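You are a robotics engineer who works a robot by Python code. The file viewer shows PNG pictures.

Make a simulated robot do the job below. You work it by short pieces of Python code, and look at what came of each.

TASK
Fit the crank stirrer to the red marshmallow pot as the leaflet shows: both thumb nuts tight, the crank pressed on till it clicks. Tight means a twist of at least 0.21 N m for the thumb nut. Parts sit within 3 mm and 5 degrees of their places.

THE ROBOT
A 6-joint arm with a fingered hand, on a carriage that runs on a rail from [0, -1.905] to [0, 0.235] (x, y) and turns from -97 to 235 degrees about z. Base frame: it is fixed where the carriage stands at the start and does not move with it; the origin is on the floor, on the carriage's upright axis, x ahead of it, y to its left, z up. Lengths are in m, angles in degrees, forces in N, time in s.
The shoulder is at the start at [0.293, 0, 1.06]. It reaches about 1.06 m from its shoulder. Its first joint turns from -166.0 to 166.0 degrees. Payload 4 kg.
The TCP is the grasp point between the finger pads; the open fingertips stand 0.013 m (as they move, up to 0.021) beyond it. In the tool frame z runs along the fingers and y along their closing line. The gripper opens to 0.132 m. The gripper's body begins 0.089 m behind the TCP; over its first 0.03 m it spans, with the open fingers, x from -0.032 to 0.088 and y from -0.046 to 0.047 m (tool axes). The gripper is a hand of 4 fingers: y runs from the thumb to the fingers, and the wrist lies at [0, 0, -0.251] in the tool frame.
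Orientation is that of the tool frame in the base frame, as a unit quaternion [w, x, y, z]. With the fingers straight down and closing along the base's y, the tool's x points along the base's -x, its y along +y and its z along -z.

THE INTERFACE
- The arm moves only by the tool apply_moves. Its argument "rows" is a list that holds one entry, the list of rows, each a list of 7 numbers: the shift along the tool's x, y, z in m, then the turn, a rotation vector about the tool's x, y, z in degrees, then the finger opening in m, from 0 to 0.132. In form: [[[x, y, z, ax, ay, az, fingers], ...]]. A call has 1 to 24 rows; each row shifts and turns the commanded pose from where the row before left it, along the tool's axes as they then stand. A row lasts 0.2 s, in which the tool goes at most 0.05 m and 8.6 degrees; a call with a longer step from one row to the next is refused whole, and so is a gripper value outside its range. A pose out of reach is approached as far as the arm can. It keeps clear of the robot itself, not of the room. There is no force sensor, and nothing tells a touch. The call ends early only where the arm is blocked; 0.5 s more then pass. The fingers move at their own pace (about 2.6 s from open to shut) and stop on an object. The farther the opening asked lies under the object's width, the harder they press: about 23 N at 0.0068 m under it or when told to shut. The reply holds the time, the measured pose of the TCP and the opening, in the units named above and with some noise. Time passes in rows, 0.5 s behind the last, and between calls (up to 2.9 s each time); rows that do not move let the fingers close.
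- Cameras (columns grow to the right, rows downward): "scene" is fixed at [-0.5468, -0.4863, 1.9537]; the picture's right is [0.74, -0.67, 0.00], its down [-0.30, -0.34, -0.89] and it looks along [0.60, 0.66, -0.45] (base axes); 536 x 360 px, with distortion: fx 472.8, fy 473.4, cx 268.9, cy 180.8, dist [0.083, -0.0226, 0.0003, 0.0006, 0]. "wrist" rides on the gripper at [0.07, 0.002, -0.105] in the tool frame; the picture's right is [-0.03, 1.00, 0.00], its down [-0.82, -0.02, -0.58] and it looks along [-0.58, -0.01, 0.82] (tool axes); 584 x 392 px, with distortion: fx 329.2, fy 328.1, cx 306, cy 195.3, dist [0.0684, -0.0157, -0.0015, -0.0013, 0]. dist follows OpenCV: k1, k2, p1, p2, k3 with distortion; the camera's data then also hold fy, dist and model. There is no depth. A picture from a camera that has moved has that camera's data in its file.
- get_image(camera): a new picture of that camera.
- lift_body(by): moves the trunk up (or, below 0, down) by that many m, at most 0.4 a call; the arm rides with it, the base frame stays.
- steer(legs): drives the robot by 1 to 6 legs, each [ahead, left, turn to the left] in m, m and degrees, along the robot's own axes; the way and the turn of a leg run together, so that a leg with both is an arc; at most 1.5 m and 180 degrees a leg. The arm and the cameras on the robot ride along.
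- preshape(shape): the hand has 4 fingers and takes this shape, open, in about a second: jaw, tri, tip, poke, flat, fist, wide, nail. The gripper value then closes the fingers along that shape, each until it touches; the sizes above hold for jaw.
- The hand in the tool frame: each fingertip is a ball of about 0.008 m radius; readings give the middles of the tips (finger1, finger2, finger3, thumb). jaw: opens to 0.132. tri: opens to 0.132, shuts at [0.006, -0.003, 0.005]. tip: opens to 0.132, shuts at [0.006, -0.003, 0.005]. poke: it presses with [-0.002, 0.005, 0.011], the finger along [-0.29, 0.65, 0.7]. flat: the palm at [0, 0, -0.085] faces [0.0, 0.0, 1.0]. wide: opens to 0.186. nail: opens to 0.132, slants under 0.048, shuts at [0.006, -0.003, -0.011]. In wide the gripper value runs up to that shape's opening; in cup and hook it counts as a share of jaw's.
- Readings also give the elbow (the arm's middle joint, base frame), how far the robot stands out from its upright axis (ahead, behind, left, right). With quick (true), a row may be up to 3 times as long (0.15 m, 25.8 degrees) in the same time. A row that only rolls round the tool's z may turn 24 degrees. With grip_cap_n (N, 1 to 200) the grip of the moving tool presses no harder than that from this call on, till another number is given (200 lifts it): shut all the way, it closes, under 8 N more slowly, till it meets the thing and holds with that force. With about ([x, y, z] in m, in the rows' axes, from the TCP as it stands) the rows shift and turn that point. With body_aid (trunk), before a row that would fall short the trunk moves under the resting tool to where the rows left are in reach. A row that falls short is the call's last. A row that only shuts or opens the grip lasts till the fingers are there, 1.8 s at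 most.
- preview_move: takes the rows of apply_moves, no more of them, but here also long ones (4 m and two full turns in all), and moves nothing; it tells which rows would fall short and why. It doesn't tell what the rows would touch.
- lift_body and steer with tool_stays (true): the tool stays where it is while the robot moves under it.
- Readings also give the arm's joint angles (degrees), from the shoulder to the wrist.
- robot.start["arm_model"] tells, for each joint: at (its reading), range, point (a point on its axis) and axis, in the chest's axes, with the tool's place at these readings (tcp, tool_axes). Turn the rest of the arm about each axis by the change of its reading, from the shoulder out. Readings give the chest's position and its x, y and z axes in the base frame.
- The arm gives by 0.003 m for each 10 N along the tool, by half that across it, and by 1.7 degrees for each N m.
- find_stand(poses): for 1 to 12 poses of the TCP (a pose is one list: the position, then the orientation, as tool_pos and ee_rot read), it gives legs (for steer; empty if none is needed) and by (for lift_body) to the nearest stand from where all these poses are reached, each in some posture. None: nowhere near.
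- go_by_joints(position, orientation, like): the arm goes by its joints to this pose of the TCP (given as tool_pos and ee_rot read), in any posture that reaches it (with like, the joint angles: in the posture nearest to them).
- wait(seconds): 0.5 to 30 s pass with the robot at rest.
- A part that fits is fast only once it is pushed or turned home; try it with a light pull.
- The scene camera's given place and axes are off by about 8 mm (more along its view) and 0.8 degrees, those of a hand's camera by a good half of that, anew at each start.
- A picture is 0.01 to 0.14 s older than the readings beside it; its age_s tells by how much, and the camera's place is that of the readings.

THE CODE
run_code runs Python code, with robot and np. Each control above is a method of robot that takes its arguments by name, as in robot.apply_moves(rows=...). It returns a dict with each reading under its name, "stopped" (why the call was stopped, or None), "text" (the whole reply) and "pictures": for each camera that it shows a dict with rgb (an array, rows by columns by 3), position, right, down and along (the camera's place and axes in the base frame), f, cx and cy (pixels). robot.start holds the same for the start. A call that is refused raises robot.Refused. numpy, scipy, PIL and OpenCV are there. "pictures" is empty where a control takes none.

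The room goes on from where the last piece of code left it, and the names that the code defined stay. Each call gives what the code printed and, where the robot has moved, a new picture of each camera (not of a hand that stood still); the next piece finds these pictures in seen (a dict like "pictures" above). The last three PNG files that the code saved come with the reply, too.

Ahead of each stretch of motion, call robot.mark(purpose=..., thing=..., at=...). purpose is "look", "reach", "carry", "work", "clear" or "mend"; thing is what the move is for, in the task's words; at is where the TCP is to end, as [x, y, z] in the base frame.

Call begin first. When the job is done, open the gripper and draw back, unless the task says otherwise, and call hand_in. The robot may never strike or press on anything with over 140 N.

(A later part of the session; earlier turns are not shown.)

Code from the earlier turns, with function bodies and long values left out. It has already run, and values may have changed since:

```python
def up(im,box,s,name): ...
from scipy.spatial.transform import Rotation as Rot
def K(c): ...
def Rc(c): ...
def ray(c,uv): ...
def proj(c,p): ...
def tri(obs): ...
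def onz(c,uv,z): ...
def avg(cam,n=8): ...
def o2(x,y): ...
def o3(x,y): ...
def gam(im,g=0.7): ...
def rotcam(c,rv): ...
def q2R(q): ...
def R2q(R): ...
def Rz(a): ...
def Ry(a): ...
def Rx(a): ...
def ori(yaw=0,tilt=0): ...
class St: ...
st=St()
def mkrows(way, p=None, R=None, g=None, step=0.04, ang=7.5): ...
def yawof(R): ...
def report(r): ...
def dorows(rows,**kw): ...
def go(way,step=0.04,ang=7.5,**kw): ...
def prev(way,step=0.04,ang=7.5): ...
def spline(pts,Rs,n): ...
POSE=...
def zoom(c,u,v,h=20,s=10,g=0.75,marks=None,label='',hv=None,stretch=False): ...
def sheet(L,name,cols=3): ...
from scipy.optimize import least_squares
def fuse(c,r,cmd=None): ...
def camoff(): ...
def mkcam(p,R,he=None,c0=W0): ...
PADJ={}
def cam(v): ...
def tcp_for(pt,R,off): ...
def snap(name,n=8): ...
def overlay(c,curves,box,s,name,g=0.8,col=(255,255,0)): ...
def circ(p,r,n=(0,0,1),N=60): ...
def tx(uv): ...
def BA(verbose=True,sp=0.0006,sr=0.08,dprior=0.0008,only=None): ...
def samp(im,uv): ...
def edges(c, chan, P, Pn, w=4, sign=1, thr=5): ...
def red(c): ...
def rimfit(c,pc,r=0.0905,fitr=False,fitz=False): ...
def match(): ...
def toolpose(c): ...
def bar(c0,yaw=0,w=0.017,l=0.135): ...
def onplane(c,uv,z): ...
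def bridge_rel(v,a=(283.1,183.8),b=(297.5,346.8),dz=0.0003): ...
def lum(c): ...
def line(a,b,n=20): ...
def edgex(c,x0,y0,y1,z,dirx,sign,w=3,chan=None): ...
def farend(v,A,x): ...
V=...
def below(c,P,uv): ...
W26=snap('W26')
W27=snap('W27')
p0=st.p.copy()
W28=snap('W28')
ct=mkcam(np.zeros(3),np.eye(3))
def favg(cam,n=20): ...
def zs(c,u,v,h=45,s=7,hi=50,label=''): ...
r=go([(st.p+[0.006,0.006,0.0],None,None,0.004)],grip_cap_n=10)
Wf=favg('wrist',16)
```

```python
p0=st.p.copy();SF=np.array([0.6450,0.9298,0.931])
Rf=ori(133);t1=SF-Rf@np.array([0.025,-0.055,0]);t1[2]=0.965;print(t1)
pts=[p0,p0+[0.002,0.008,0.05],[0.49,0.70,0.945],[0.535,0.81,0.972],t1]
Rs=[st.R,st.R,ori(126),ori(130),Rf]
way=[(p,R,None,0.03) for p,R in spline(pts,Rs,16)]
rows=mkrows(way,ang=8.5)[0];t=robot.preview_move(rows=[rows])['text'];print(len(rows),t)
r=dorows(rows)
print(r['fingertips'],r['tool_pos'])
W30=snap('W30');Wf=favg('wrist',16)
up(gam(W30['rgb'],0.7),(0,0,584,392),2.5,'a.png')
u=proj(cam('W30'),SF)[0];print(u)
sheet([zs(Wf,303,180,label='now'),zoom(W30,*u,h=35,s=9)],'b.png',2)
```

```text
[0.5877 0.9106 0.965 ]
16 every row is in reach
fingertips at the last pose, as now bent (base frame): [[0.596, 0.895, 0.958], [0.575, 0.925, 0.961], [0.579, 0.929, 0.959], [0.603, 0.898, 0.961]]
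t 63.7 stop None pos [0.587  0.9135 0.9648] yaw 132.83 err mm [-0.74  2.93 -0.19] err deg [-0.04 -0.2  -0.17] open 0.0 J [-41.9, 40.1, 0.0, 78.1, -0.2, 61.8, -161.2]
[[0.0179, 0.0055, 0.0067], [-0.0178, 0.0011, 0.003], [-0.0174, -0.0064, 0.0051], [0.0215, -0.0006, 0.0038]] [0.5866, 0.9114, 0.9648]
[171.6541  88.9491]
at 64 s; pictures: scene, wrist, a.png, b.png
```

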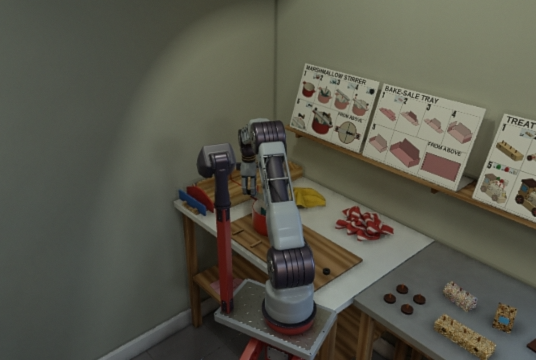

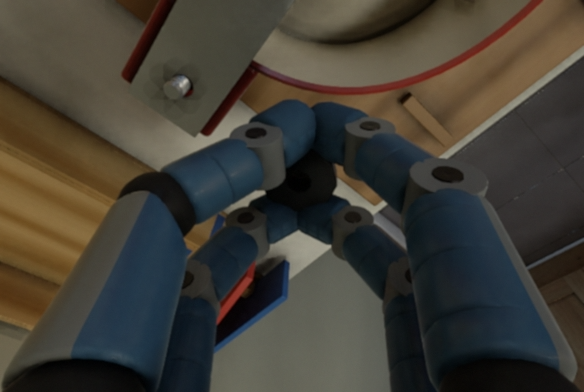

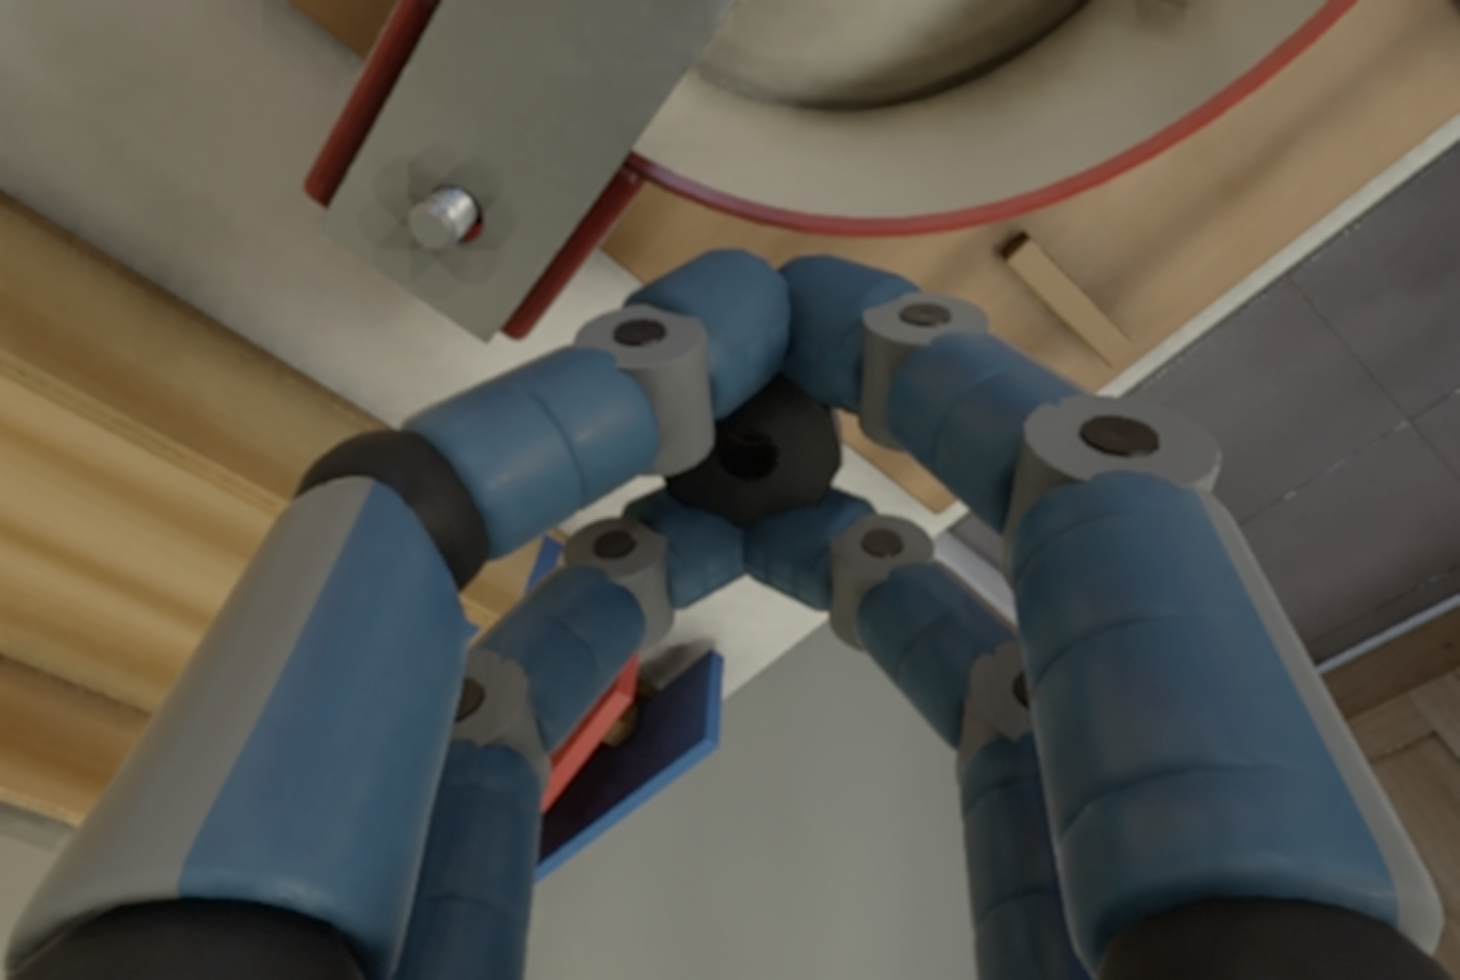

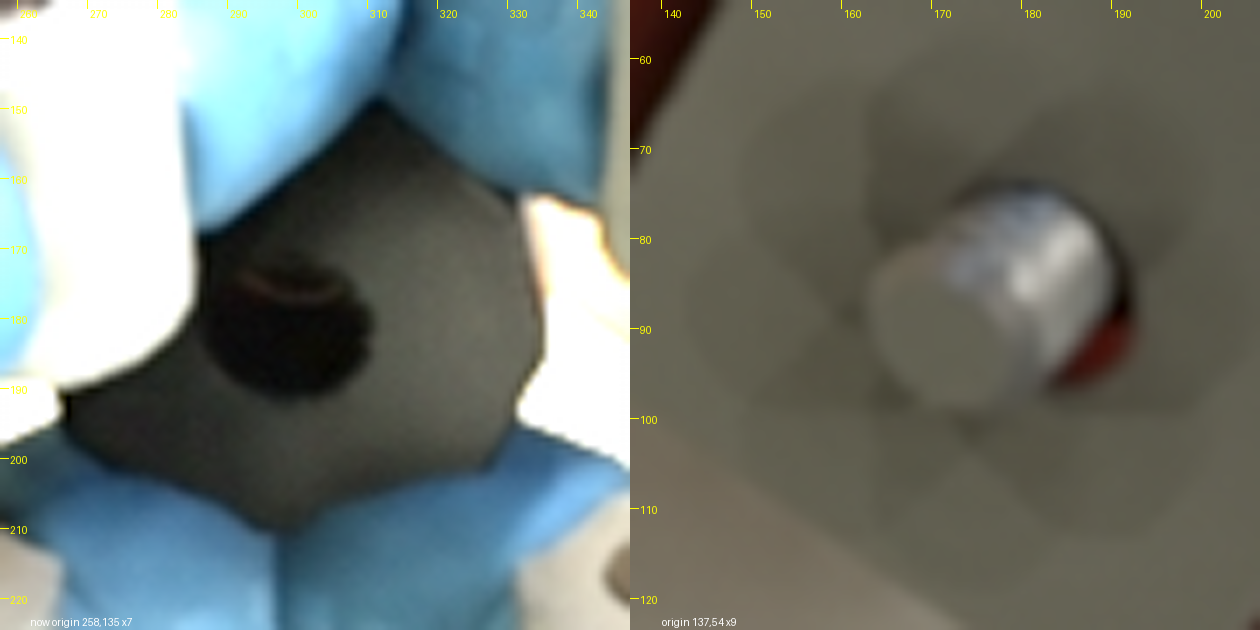

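```python
c=cam('W30');s30=onz(c,(171.3,90.5),0.931);x30=rimfit(c,[0.645,0.8143,0.9113])
print(s30,x30,onz(c,(180.3,82.5),0.9215),POSE['W30'][0]-st.p)
ct=mkcam(np.zeros(3),np.eye(3));nt=onplane(ct,(298.4,181.5),0.001);print(nt)
off=POSE['W30'][0]-st.p
tgt=s30-Rf@np.array([nt[0],nt[1]+0.0002,0])-off*[1,1,0];tgt[2]=0.9515;print(tgt)
r=go([(tgt+[-0.008,-0.003,0.008],None,None,0.02),(tgt,None,None,0.006)])
print(r['fingertips'],r['tool_pos'])
W31=snap('W31');Wf=favg('wrist',12)
c=cam('W31');x31=rimfit(c,[0.645,0.8143,0.9113]);print(x31)
c30=cam('W30')
bc=[onz(c30,uv,0.9215) for uv in [(129.5,92),(195,136.5),(251.5,59.5),(173.5,1)]];print(bc)
overlay(c,[circ(x30[0][:3],0.0905,N=200),line(bc[0],bc[1]),line(bc[1],bc[2]),line(bc[3],bc[0]),circ(s30,0.004)],(100,0,520,260),3.4,'a.png',g=0.7)
sheet([zs(Wf,303,180,label='now')],'b.png',2)
```

```text
[0.6448 0.9305 0.931 ] (array([0.6444, 0.8145, 0.9113, 0.0905]), 44, np.float64(0.07922955965329674)) [0.6445 0.9295 0.9215] [-0.001   0.0015 -0.0002]
[ 0.0008 -0.0017  0.001 ]
[0.6442 0.9285 0.9515]
t 65.1 stop None pos [0.6434 0.932  0.9508] yaw 132.89 err mm [-0.82  3.45 -0.75] err deg [-0.02 -0.16 -0.11] open 0.0 J [-38.5, 47.3, 0.0, 66.6, -0.1, 66.0, -164.6]
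[[0.0179, 0.0055, 0.0067], [-0.0178, 0.0011, 0.003], [-0.0174, -0.0064, 0.0051], [0.0215, -0.0006, 0.0038]] [0.6435, 0.9315, 0.9512]
(array([0.645 , 0.815 , 0.9113, 0.0905]), 36, np.float64(0.07287925773036458))
[array([0.6589, 0.9486, 0.9215]), array([0.6264, 0.9482, 0.9215]), array([0.6268, 0.9005, 0.9215]), array([0.6612, 0.9035, 0.9215])]
at 65 s; pictures: scene, wrist, a.png, b.png
```

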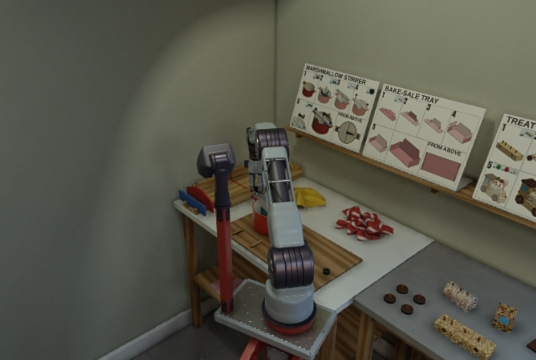

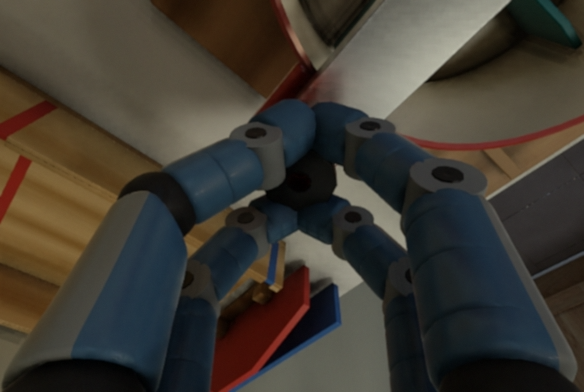

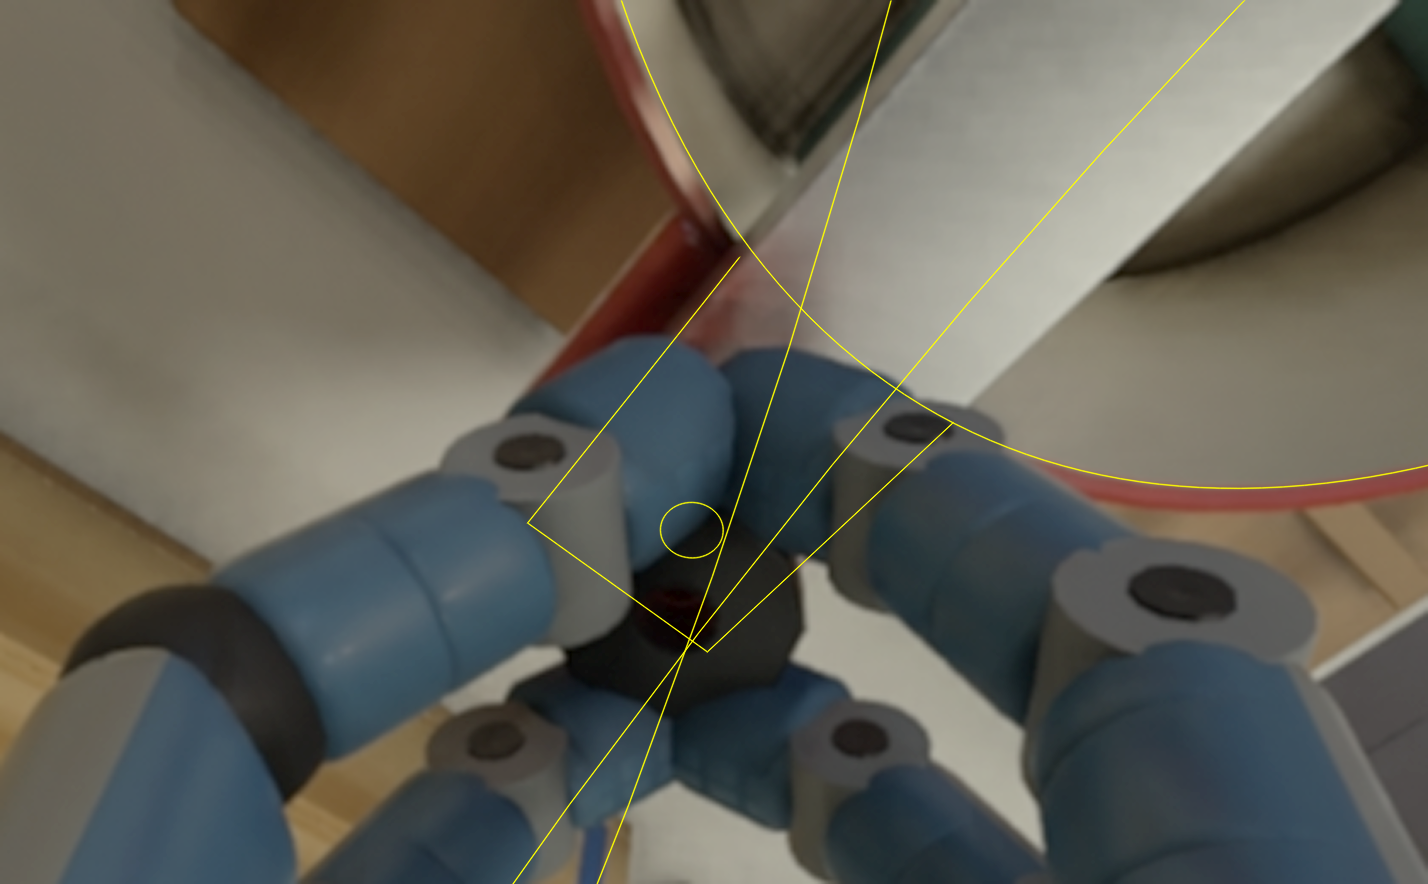

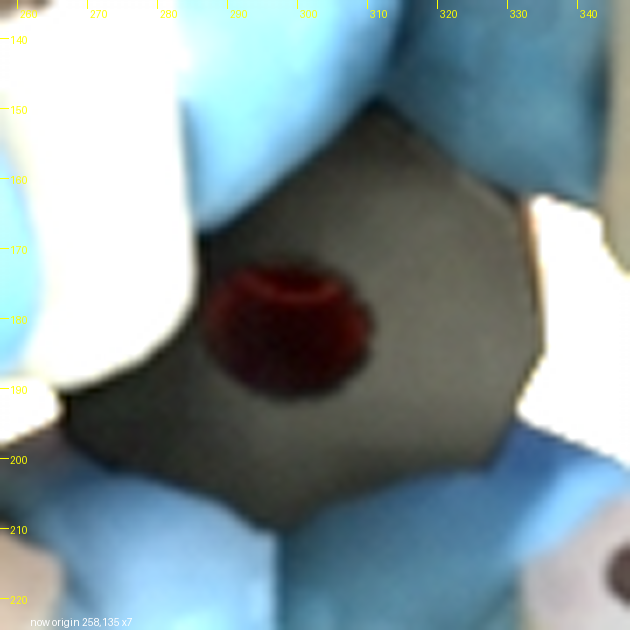

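```python
def nutstate(name,hi=50,show=True):
    c=snap(name,12);x=rimfit(cam(name),[0.645,0.8143,0.9113])
    print(name,'fused',POSE[name][0],'rim',x[0][:2],x[1],'tips',st.r['fingertips'],'ee',st.r['ee_rot'])
    return c
r=go([(st.p+[0.0003,-0.0011,-0.0015],None,None,0.002),(st.p+[0.0003,-0.0011,-0.006],None,None,0.0016)])
W32=nutstate('W32')
sheet([zs(W31,303,180,label='before'),zs(W32,303,180,label='now')],'b.png',2)
```

```text
t 66.1 stop None pos [0.6433 0.9304 0.9451] yaw 132.87 err mm [-1.17  2.96 -0.41] err deg [ 0.03 -0.17 -0.13] open 0.0 J [-38.5, 47.3, 0.0, 67.4, -0.2, 65.1, -164.7]
W32 fused [0.6432 0.9295 0.9444] rim [0.6457 0.8141] 31 tips [[0.0182, 0.0069, 0.0068], [-0.0178, 0.0011, 0.003], [-0.0174, -0.0064, 0.0051], [0.0215, -0.0006, 0.0038]] ee [0.0, 0.917, -0.398, 0.001]
at 66 s; pictures: scene, wrist, b.png
```

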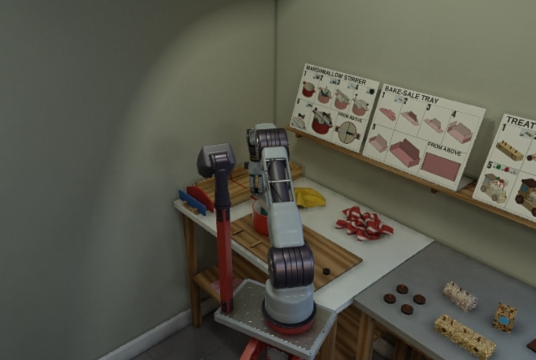

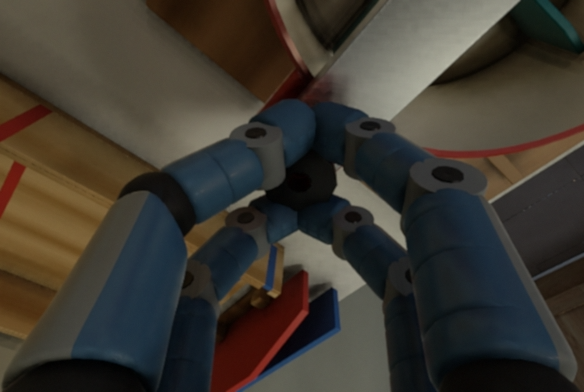

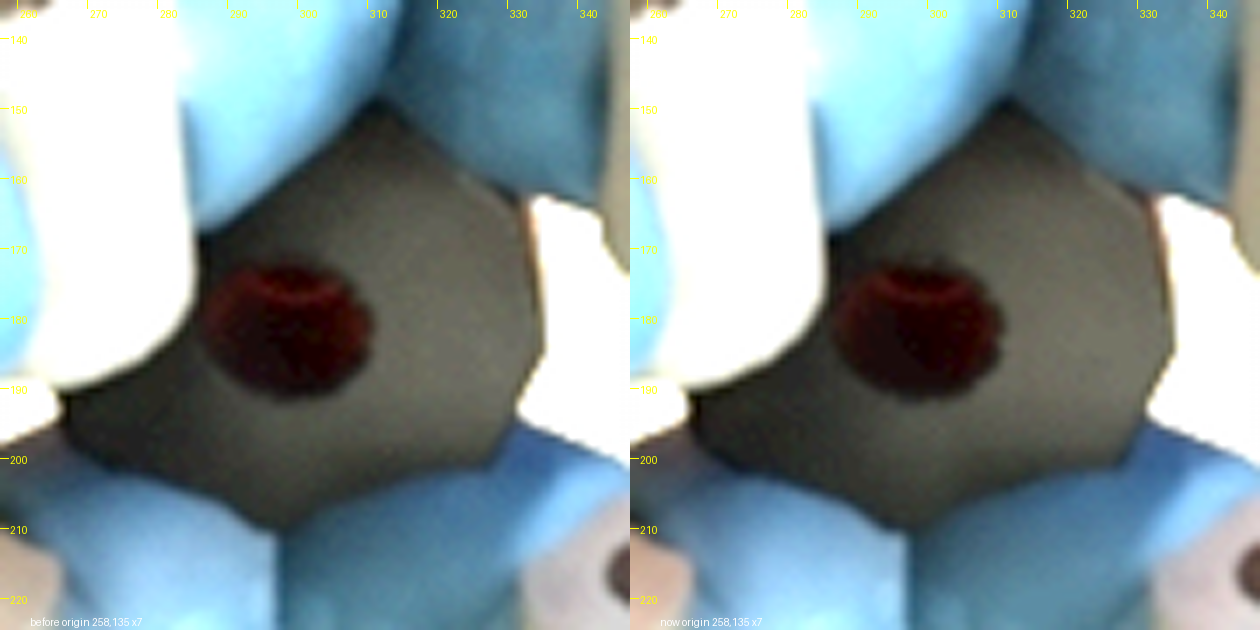

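```python
def barx(v):
    c=cam(v);o=[]
    for x0,dx in ((0.627,-1),):
        Q=edgex(c,x0,0.868,0.895,0.9215,dx,-1,w=6);o.append((np.round(Q.mean(0),4),len(Q)))
    return o
print(barx('W31'),barx('W32'))
c=cam('W30');print(edgex(c,0.627,0.893,0.90,0.9215,-1,1,w=6).mean(0))
r=go([(st.p+[0.0003,0,-0.003],None,None,0.0015)])
W33=nutstate('W33');print(barx('W33'))
sheet([zs(W32,303,180,label='before'),zs(W33,303,180,label='now')],'b.png',2)
```

```text
[(array([0.6274, 0.8815, 0.9215]), 20)] [(array([0.6279, 0.8808, 0.9215]), 19)]
[0.6268 0.8965 0.9215]
t 67.1 stop None pos [0.6437 0.9323 0.9427] yaw 132.85 err mm [-1.11  4.91  0.24] err deg [ 0.05 -0.26 -0.15] open 0.0 J [-38.5, 47.4, 0.0, 67.6, -0.1, 64.8, -164.7]
W33 fused [0.6436 0.9308 0.9436] rim [0.6453 0.8153] 31 tips [[0.0178, 0.0074, 0.0055], [-0.0184, 0.0016, 0.0034], [-0.0174, -0.0064, 0.0051], [0.0202, 0.0003, 0.0028]] ee [-0.001, 0.917, -0.399, 0.001]
[(array([0.628 , 0.8815, 0.9215]), 20)]
at 67 s; pictures: scene, wrist, b.png
```

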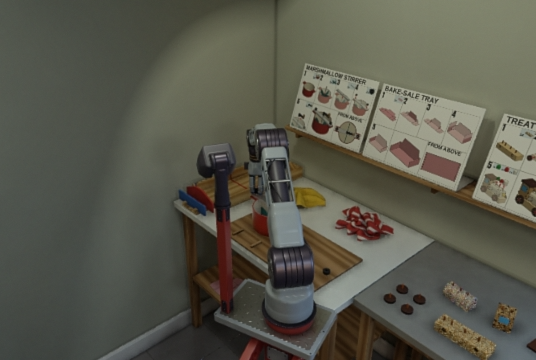

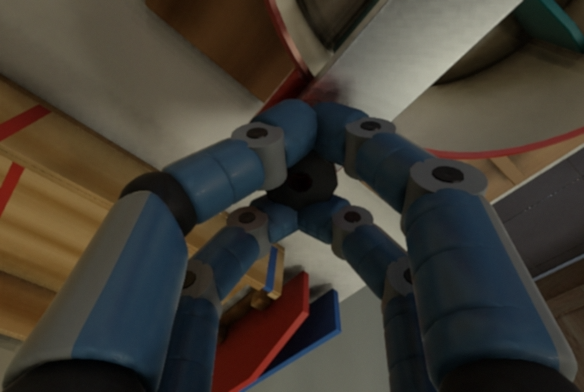

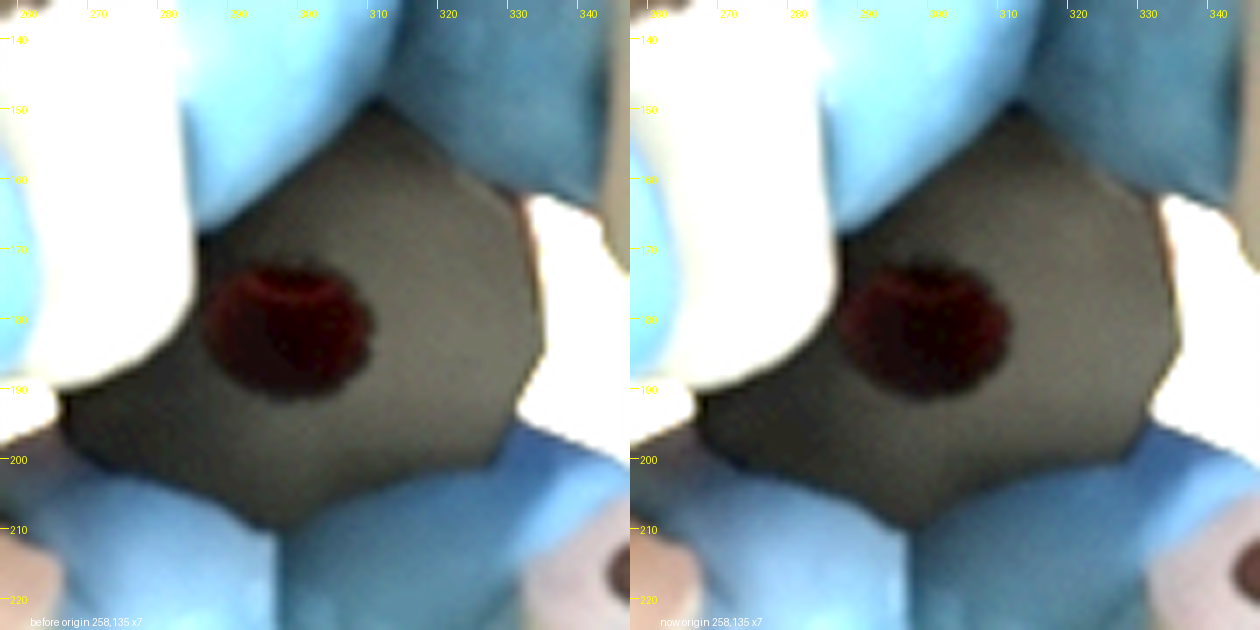

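```python
def turn(deg,dz,about=(0,0),n=None,g=0.0,**kw):
    n=n or int(np.ceil(abs(deg)/8.5));a=deg/n;ab=np.array([about[0],about[1],0])
    d=ab-Rot.from_euler('z',a,degrees=True).apply(ab)
    return dorows([[float(d[0]),float(d[1]),dz/n,0,0,a,g]]*n,**kw)
for row in ([0.0002,0.0002,0.0002,0,0,20,0],[0,0,0.0002,0,0,20,0]):
    try: print(robot.preview_move(rows=[[row]])['text'])
    except robot.Refused as e: print('refused',e)
robot.mark(purpose='work',thing='thumb nut',at=[0.645,0.93,0.938])
r=turn(119,0.0008,about=(0.0007,-0.0013))
W34=nutstate('W34')
sheet([zs(W33,303,180,label='before'),zs(W34,303,180,label='now')],'b.png',2)
up(gam(W34['rgb'],0.7),(0,0,584,392),2.5,'a.png')
```

```text
every row is in reach
fingertips at the last pose, as now bent (base frame): [[0.645, 0.91, 0.936], [0.637, 0.945, 0.938], [0.643, 0.948, 0.937], [0.653, 0.911, 0.939]]
every row is in reach
fingertips at the last pose, as now bent (base frame): [[0.645, 0.91, 0.936], [0.637, 0.946, 0.938], [0.643, 0.948, 0.937], [0.653, 0.911, 0.939]]
t 70.4 stop None pos [0.6462 0.9317 0.9427] yaw 14.20 err mm [-0.41  2.47  1.01] err deg [0.08 0.01 0.2 ] open 0.0 J [-38.3, 48.0, 0.0, 66.6, 0.1, 65.3, -46.3]
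W34 fused [0.6461 0.9323 0.9426] rim [0.6427 0.8153] 20 tips [[0.0178, 0.0073, 0.0067], [-0.0184, 0.0016, 0.0034], [-0.0177, -0.0048, 0.005], [0.0202, 0.0003, 0.0028]] ee [0.0, -0.124, 0.992, 0.001]
at 70 s; pictures: scene, wrist, b.png, a.png
```

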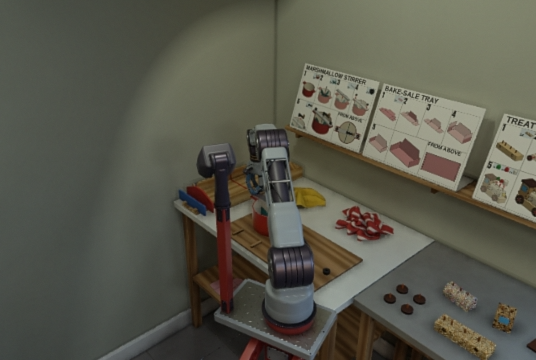

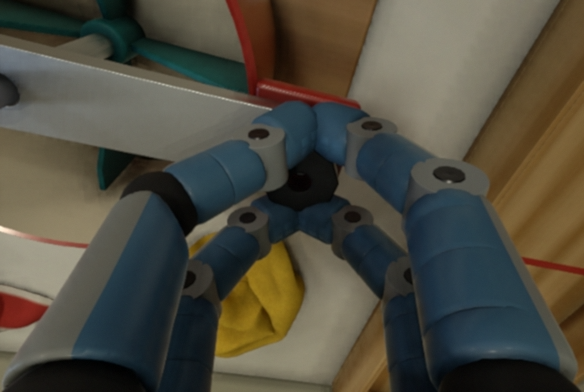

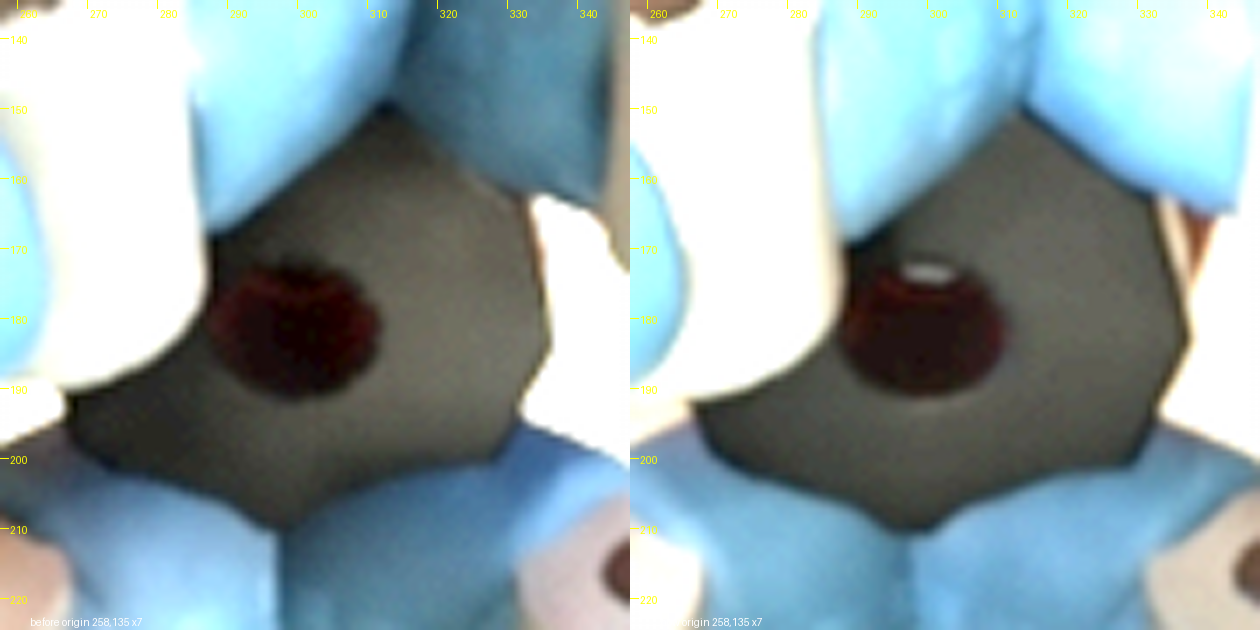

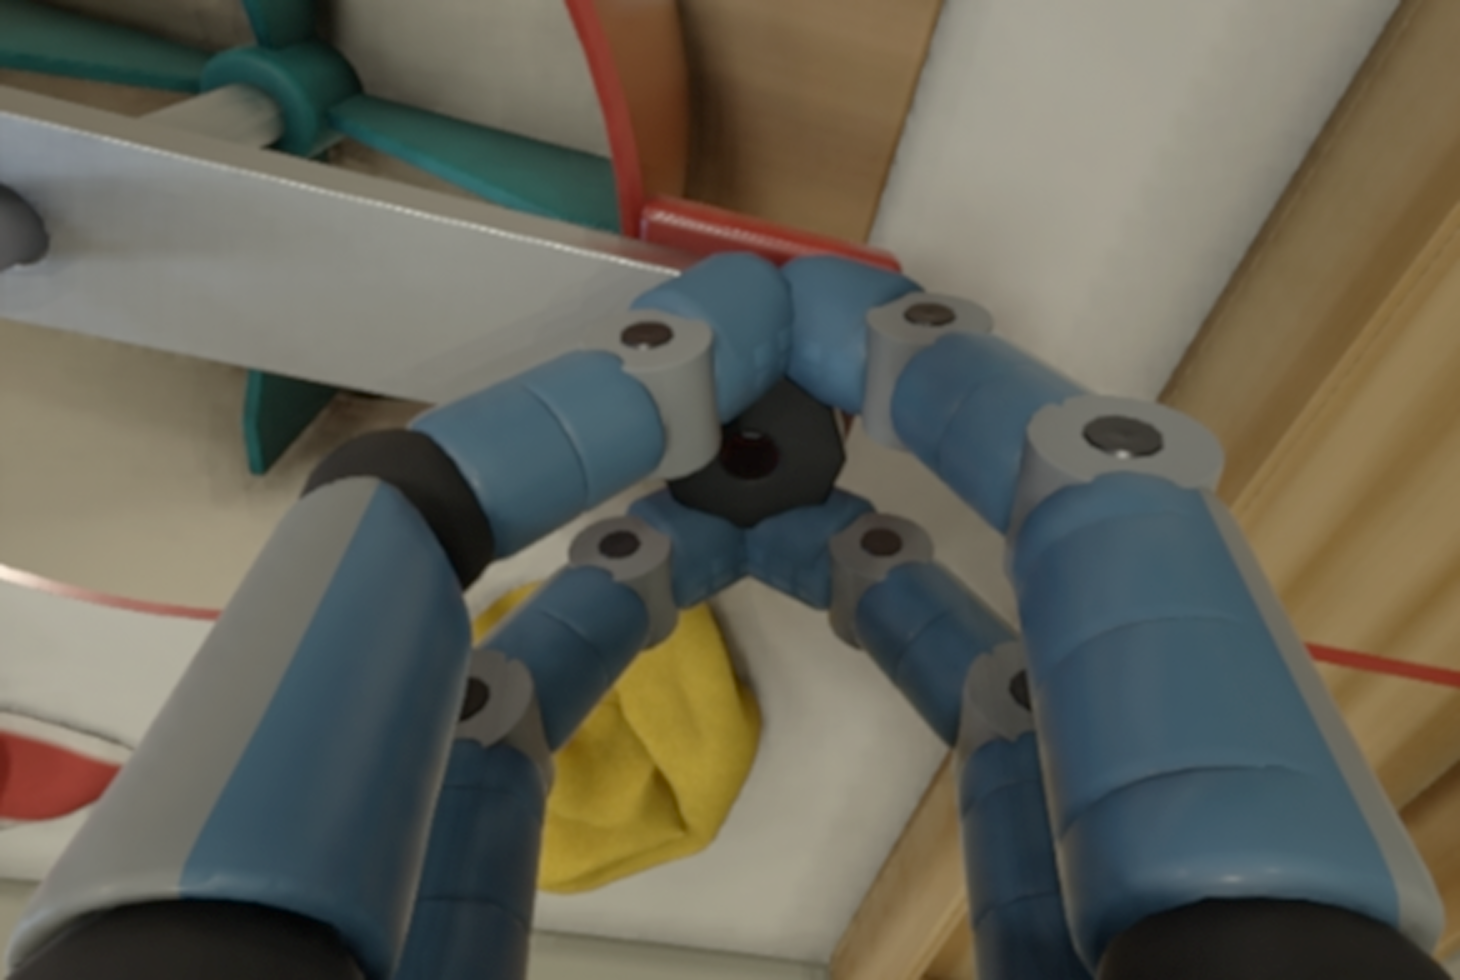

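```python
try:
    r=turn(210,0.0014,about=(0.0007,-0.0013),n=12)
except robot.Refused as e:
    print('refused',e); r=turn(204,0.0014,about=(0.0007,-0.0013),n=24)
W35=nutstate('W35')
sheet([zs(W34,303,180,label='before',hi=70),zs(W35,303,180,label='now',hi=70)],'b.png',2)
up(gam(W35['rgb'],0.7),(0,0,584,392),2.5,'a.png')
```

```text
t 73.2 stop None pos [0.644  0.9299 0.942 ] yaw 163.91 err mm [-1.19  3.18  1.67] err deg [ 0.05  0.13 -0.09] open 0.0 J [-38.3, 47.5, 0.0, 67.8, 0.1, 64.7, 164.0]
W35 fused [0.6436 0.9294 0.9415] rim [0.6445 0.8152] 21 tips [[0.0182, 0.0072, 0.0061], [-0.0184, 0.0016, 0.0034], [-0.0177, -0.0048, 0.005], [0.0201, -0.0008, 0.0032]] ee [-0.001, 0.99, -0.139, 0.0]
at 73 s; pictures: scene, wrist, b.png, a.png
```

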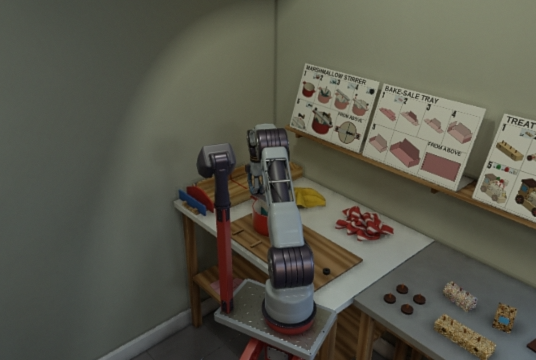

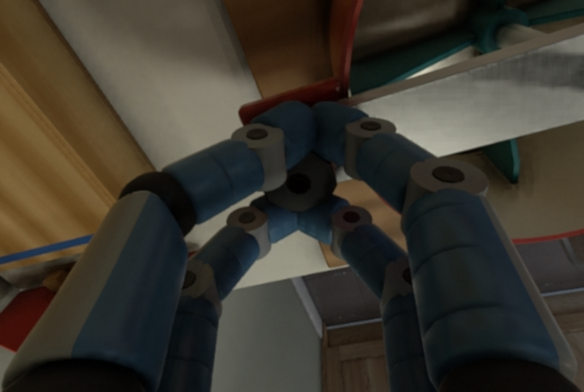

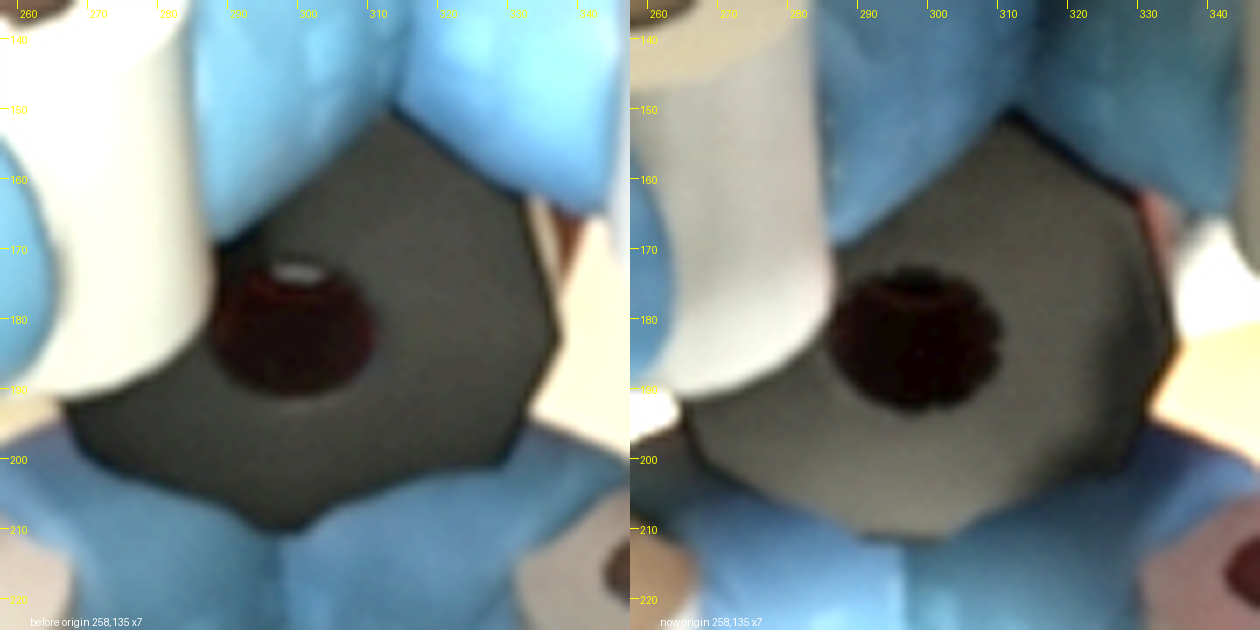

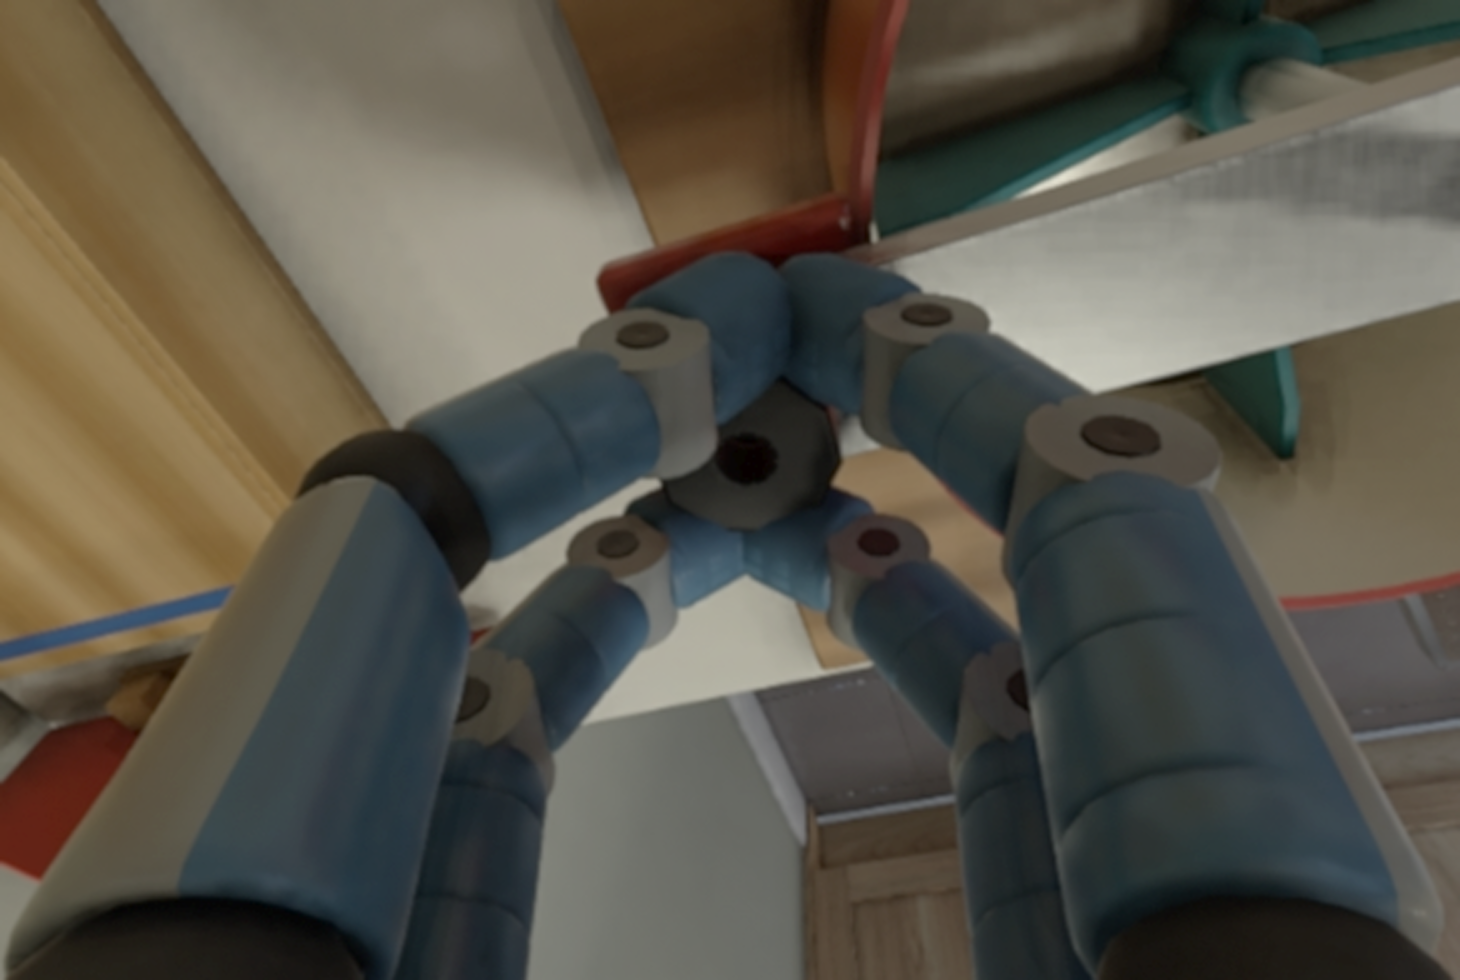

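```python
r=dorows([[0,0,0,0,0,0,0.028]])
W36=nutstate('W36')
# return stroke, with the TCP going onto the nut's axis
ax=st.p+st.R@np.array([0.0007,-0.0013,0]);ax[2]=0.9415
def roll_to(p1,deg,g,per=23.6,**kw):
    n=int(np.ceil(abs(deg)/per));rows=[];R=st.R.copy();d=(np.array(p1)-st.p)/n
    for i in range(n):
        rows.append([*map(float,R.T@d),0,0,deg/n,g]);R=R@Rot.from_euler('z',deg/n,degrees=True).as_matrix()
    return dorows(rows,**kw)
r=roll_to(ax,-330,0.028)
W37=nutstate('W37')
sheet([zs(W36,303,175,label='before',hi=90),zs(W37,303,175,label='now',hi=90)],'b.png',2)
up(gam(W36['rgb'],0.7),(100,20,500,300),3,'a.png')
```

```text
t 74.5 stop None pos [0.6456 0.9297 0.9402] yaw 164.02 err mm [ 0.45  2.98 -0.1 ] err deg [ 0.07 -0.02  0.02] open 0.0297 J [-38.2, 47.7, 0.0, 67.7, 0.1, 64.5, 163.9]
W36 fused [0.645  0.929  0.9391] rim [0.6456 0.8148] 16 tips [[0.018, 0.0225, 0.0048], [-0.0178, 0.0211, 0.004], [-0.0181, -0.0217, 0.0045], [0.0195, -0.0215, 0.0045]] ee [-0.001, 0.99, -0.138, 0.001]
t 77.9 stop None pos [0.6457 0.9296 0.9417] yaw 134.14 err mm [-0.5   1.79  0.2 ] err deg [-0.01  0.01  0.14] open 0.0289 J [-38.3, 47.9, 0.0, 67.1, 0.0, 65.1, -166.2]
W37 fused [0.6461 0.93   0.9412] rim [0.6459 0.8147] 19 tips [[0.018, 0.0225, 0.0048], [-0.0178, 0.0211, 0.004], [-0.0181, -0.0217, 0.0045], [0.0195, -0.0215, 0.0045]] ee [0.001, 0.921, -0.389, 0.0]
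at 78 s; pictures: scene, wrist, b.png, a.png
```

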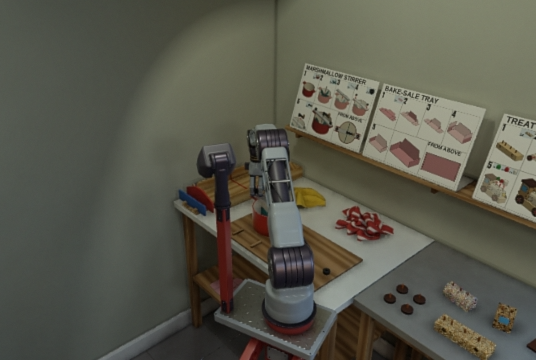

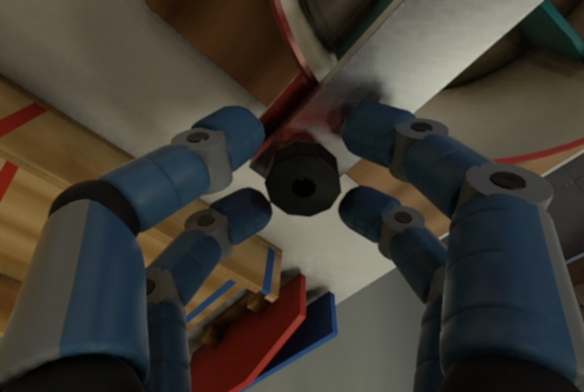

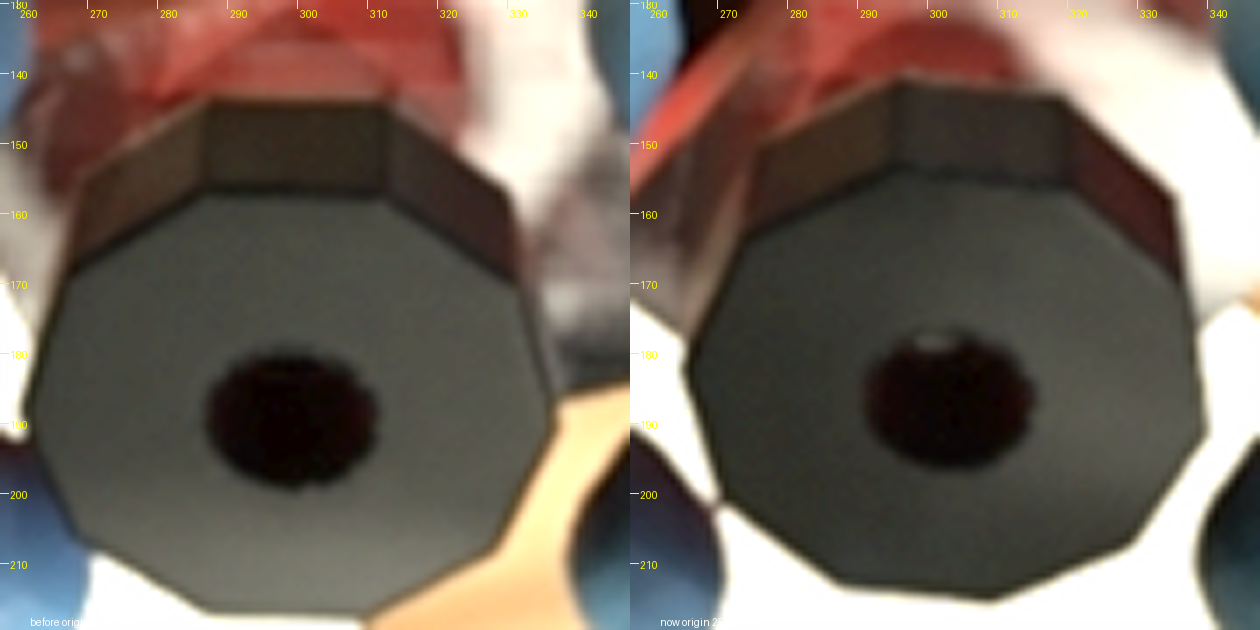

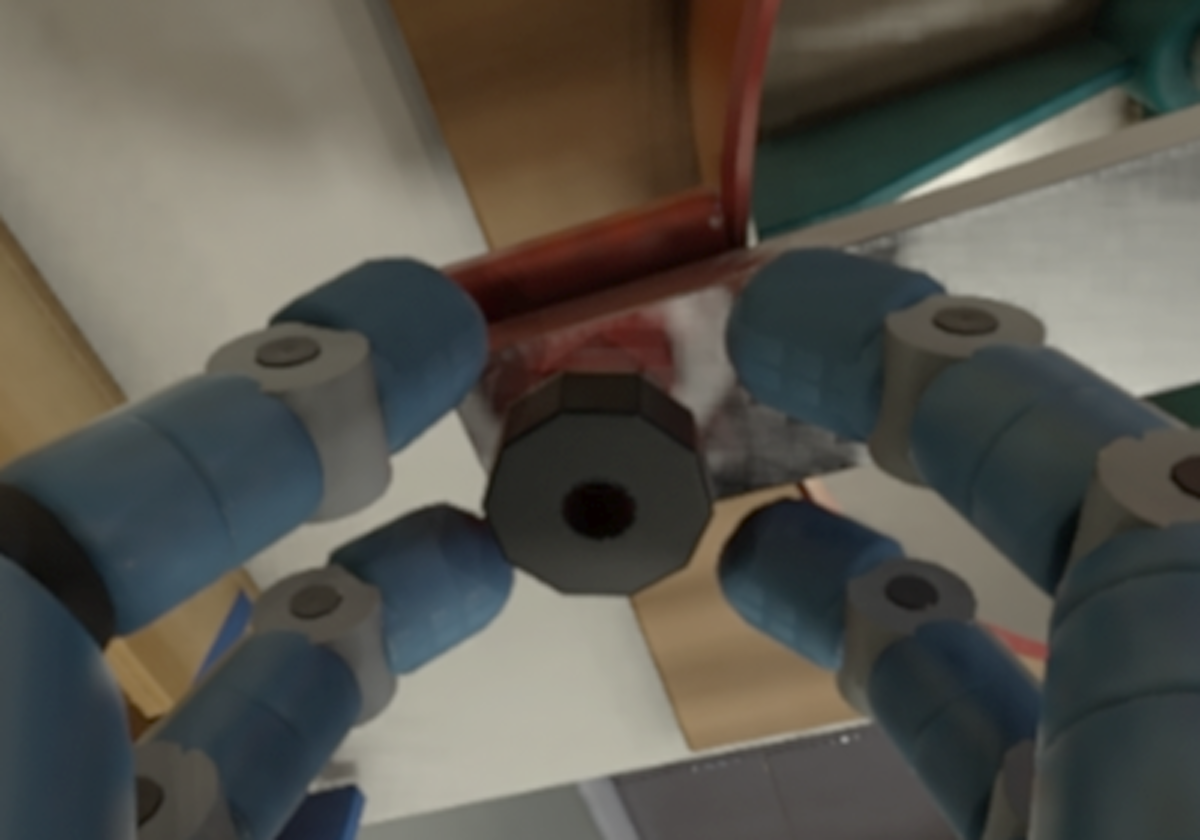

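```python
def deca(x,R,dz=0):
    a=np.radians(x[3]+36*np.arange(10));P=np.c_[R*np.cos(a),R*np.sin(a),np.full(10,dz)]
    if len(x)>4: P=Rot.from_rotvec([x[4],x[5],0],degrees=True).apply(P)
    return P+x[:3]
def fitdeca(V,R=0.0148,tilt=False):
    ct=mkcam(np.zeros(3),np.eye(3));V=np.array(V,float)
    Q=np.array([onplane(ct,v,0) for v in V]);m=Q.mean(0);a0=np.degrees(np.arctan2(*(Q[0]-m)[1::-1]))
    s=least_squares(lambda x:(proj(ct,deca(x,R))-V).ravel(),np.r_[m,a0,[0,0] if tilt else []],x_scale=[.001]*3+[1]*(3 if tilt else 1))
    return s.x,np.std(s.fun)
DV={'W25':V,'W26':[(301,150),(324.5,155),(338.5,170),(340,190),(327.5,206),(306.5,212.7),(285,208.3),(269.5,195.5),(265.8,176),(277,157.7)],
'W36':[(286,157.3),(313,157.8),(332,170),(337.3,189.5),(328.7,209),(309.5,218.3),(287,217.3),(268.5,207),(261,189),(267,168.7)],
'W37':[(295,153.8),(321,156),(336.5,170.7),(340.3,191.5),(329.5,207.5),(309.5,215.7),(287.5,213.3),(270.5,201.5),(265.2,182.5),(274,163.5)]}
for v in DV:
    for tl in (False,True):
        x,e=fitdeca(DV[v],tilt=tl);p,R=PADJ.get(v,POSE[v]);print(v,x,round(e,2),'world',p+R@x[:3])
print(tri([(cam('W36'),(299.2,189.4)),(cam('W37'),(303.2,186.7))]))
Wf=favg('wrist',24)
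sheet([zs(Wf,303,186,h=18,s=16,hi=45),zs(W34,299,181,h=18,s=16,hi=45),zs(W35,298,183,h=18,s=16,hi=25),zs(W33,299,182,h=18,s=16,hi=25)],'a.png',2)
```

```text
W25 [-0.0015  0.002   0.0784 -2.9794] 0.37 world [0.4501 0.6333 0.8258]
W25 [-0.0018  0.0019  0.0791 -3.2234 -1.2693 -1.2685] 0.35 world [0.45   0.6335 0.8251]
W26 [-0.0003  0.0003  0.0014 -3.4275] 0.44 world [0.4504 0.633  0.8254]
W26 [-0.0003  0.0003  0.0013 -3.0628  1.3605  0.1932] 0.4 world [0.4504 0.6329 0.8254]
W36 [ -0.0007  -0.0014  -0.0023 -15.1475] 0.52 world [0.6447 0.9306 0.9414]
W36 [ -0.001   -0.0014  -0.0019 -14.9079   0.9344  -0.7548] 0.49 world [0.6444 0.9307 0.941 ]
W37 [-0.001   0.     -0.     -9.0331] 0.4 world [0.6454 0.9307 0.9413]
W37 [-0.0013  0.      0.0004 -8.9091  0.5086 -0.919 ] 0.37 world [0.6452 0.9309 0.9408]
(array([0.6457, 0.9301, 0.9426]), [array([ 0.2, -0.6]), array([0.1, 0.6])])
at 78 s; pictures: a.png
```

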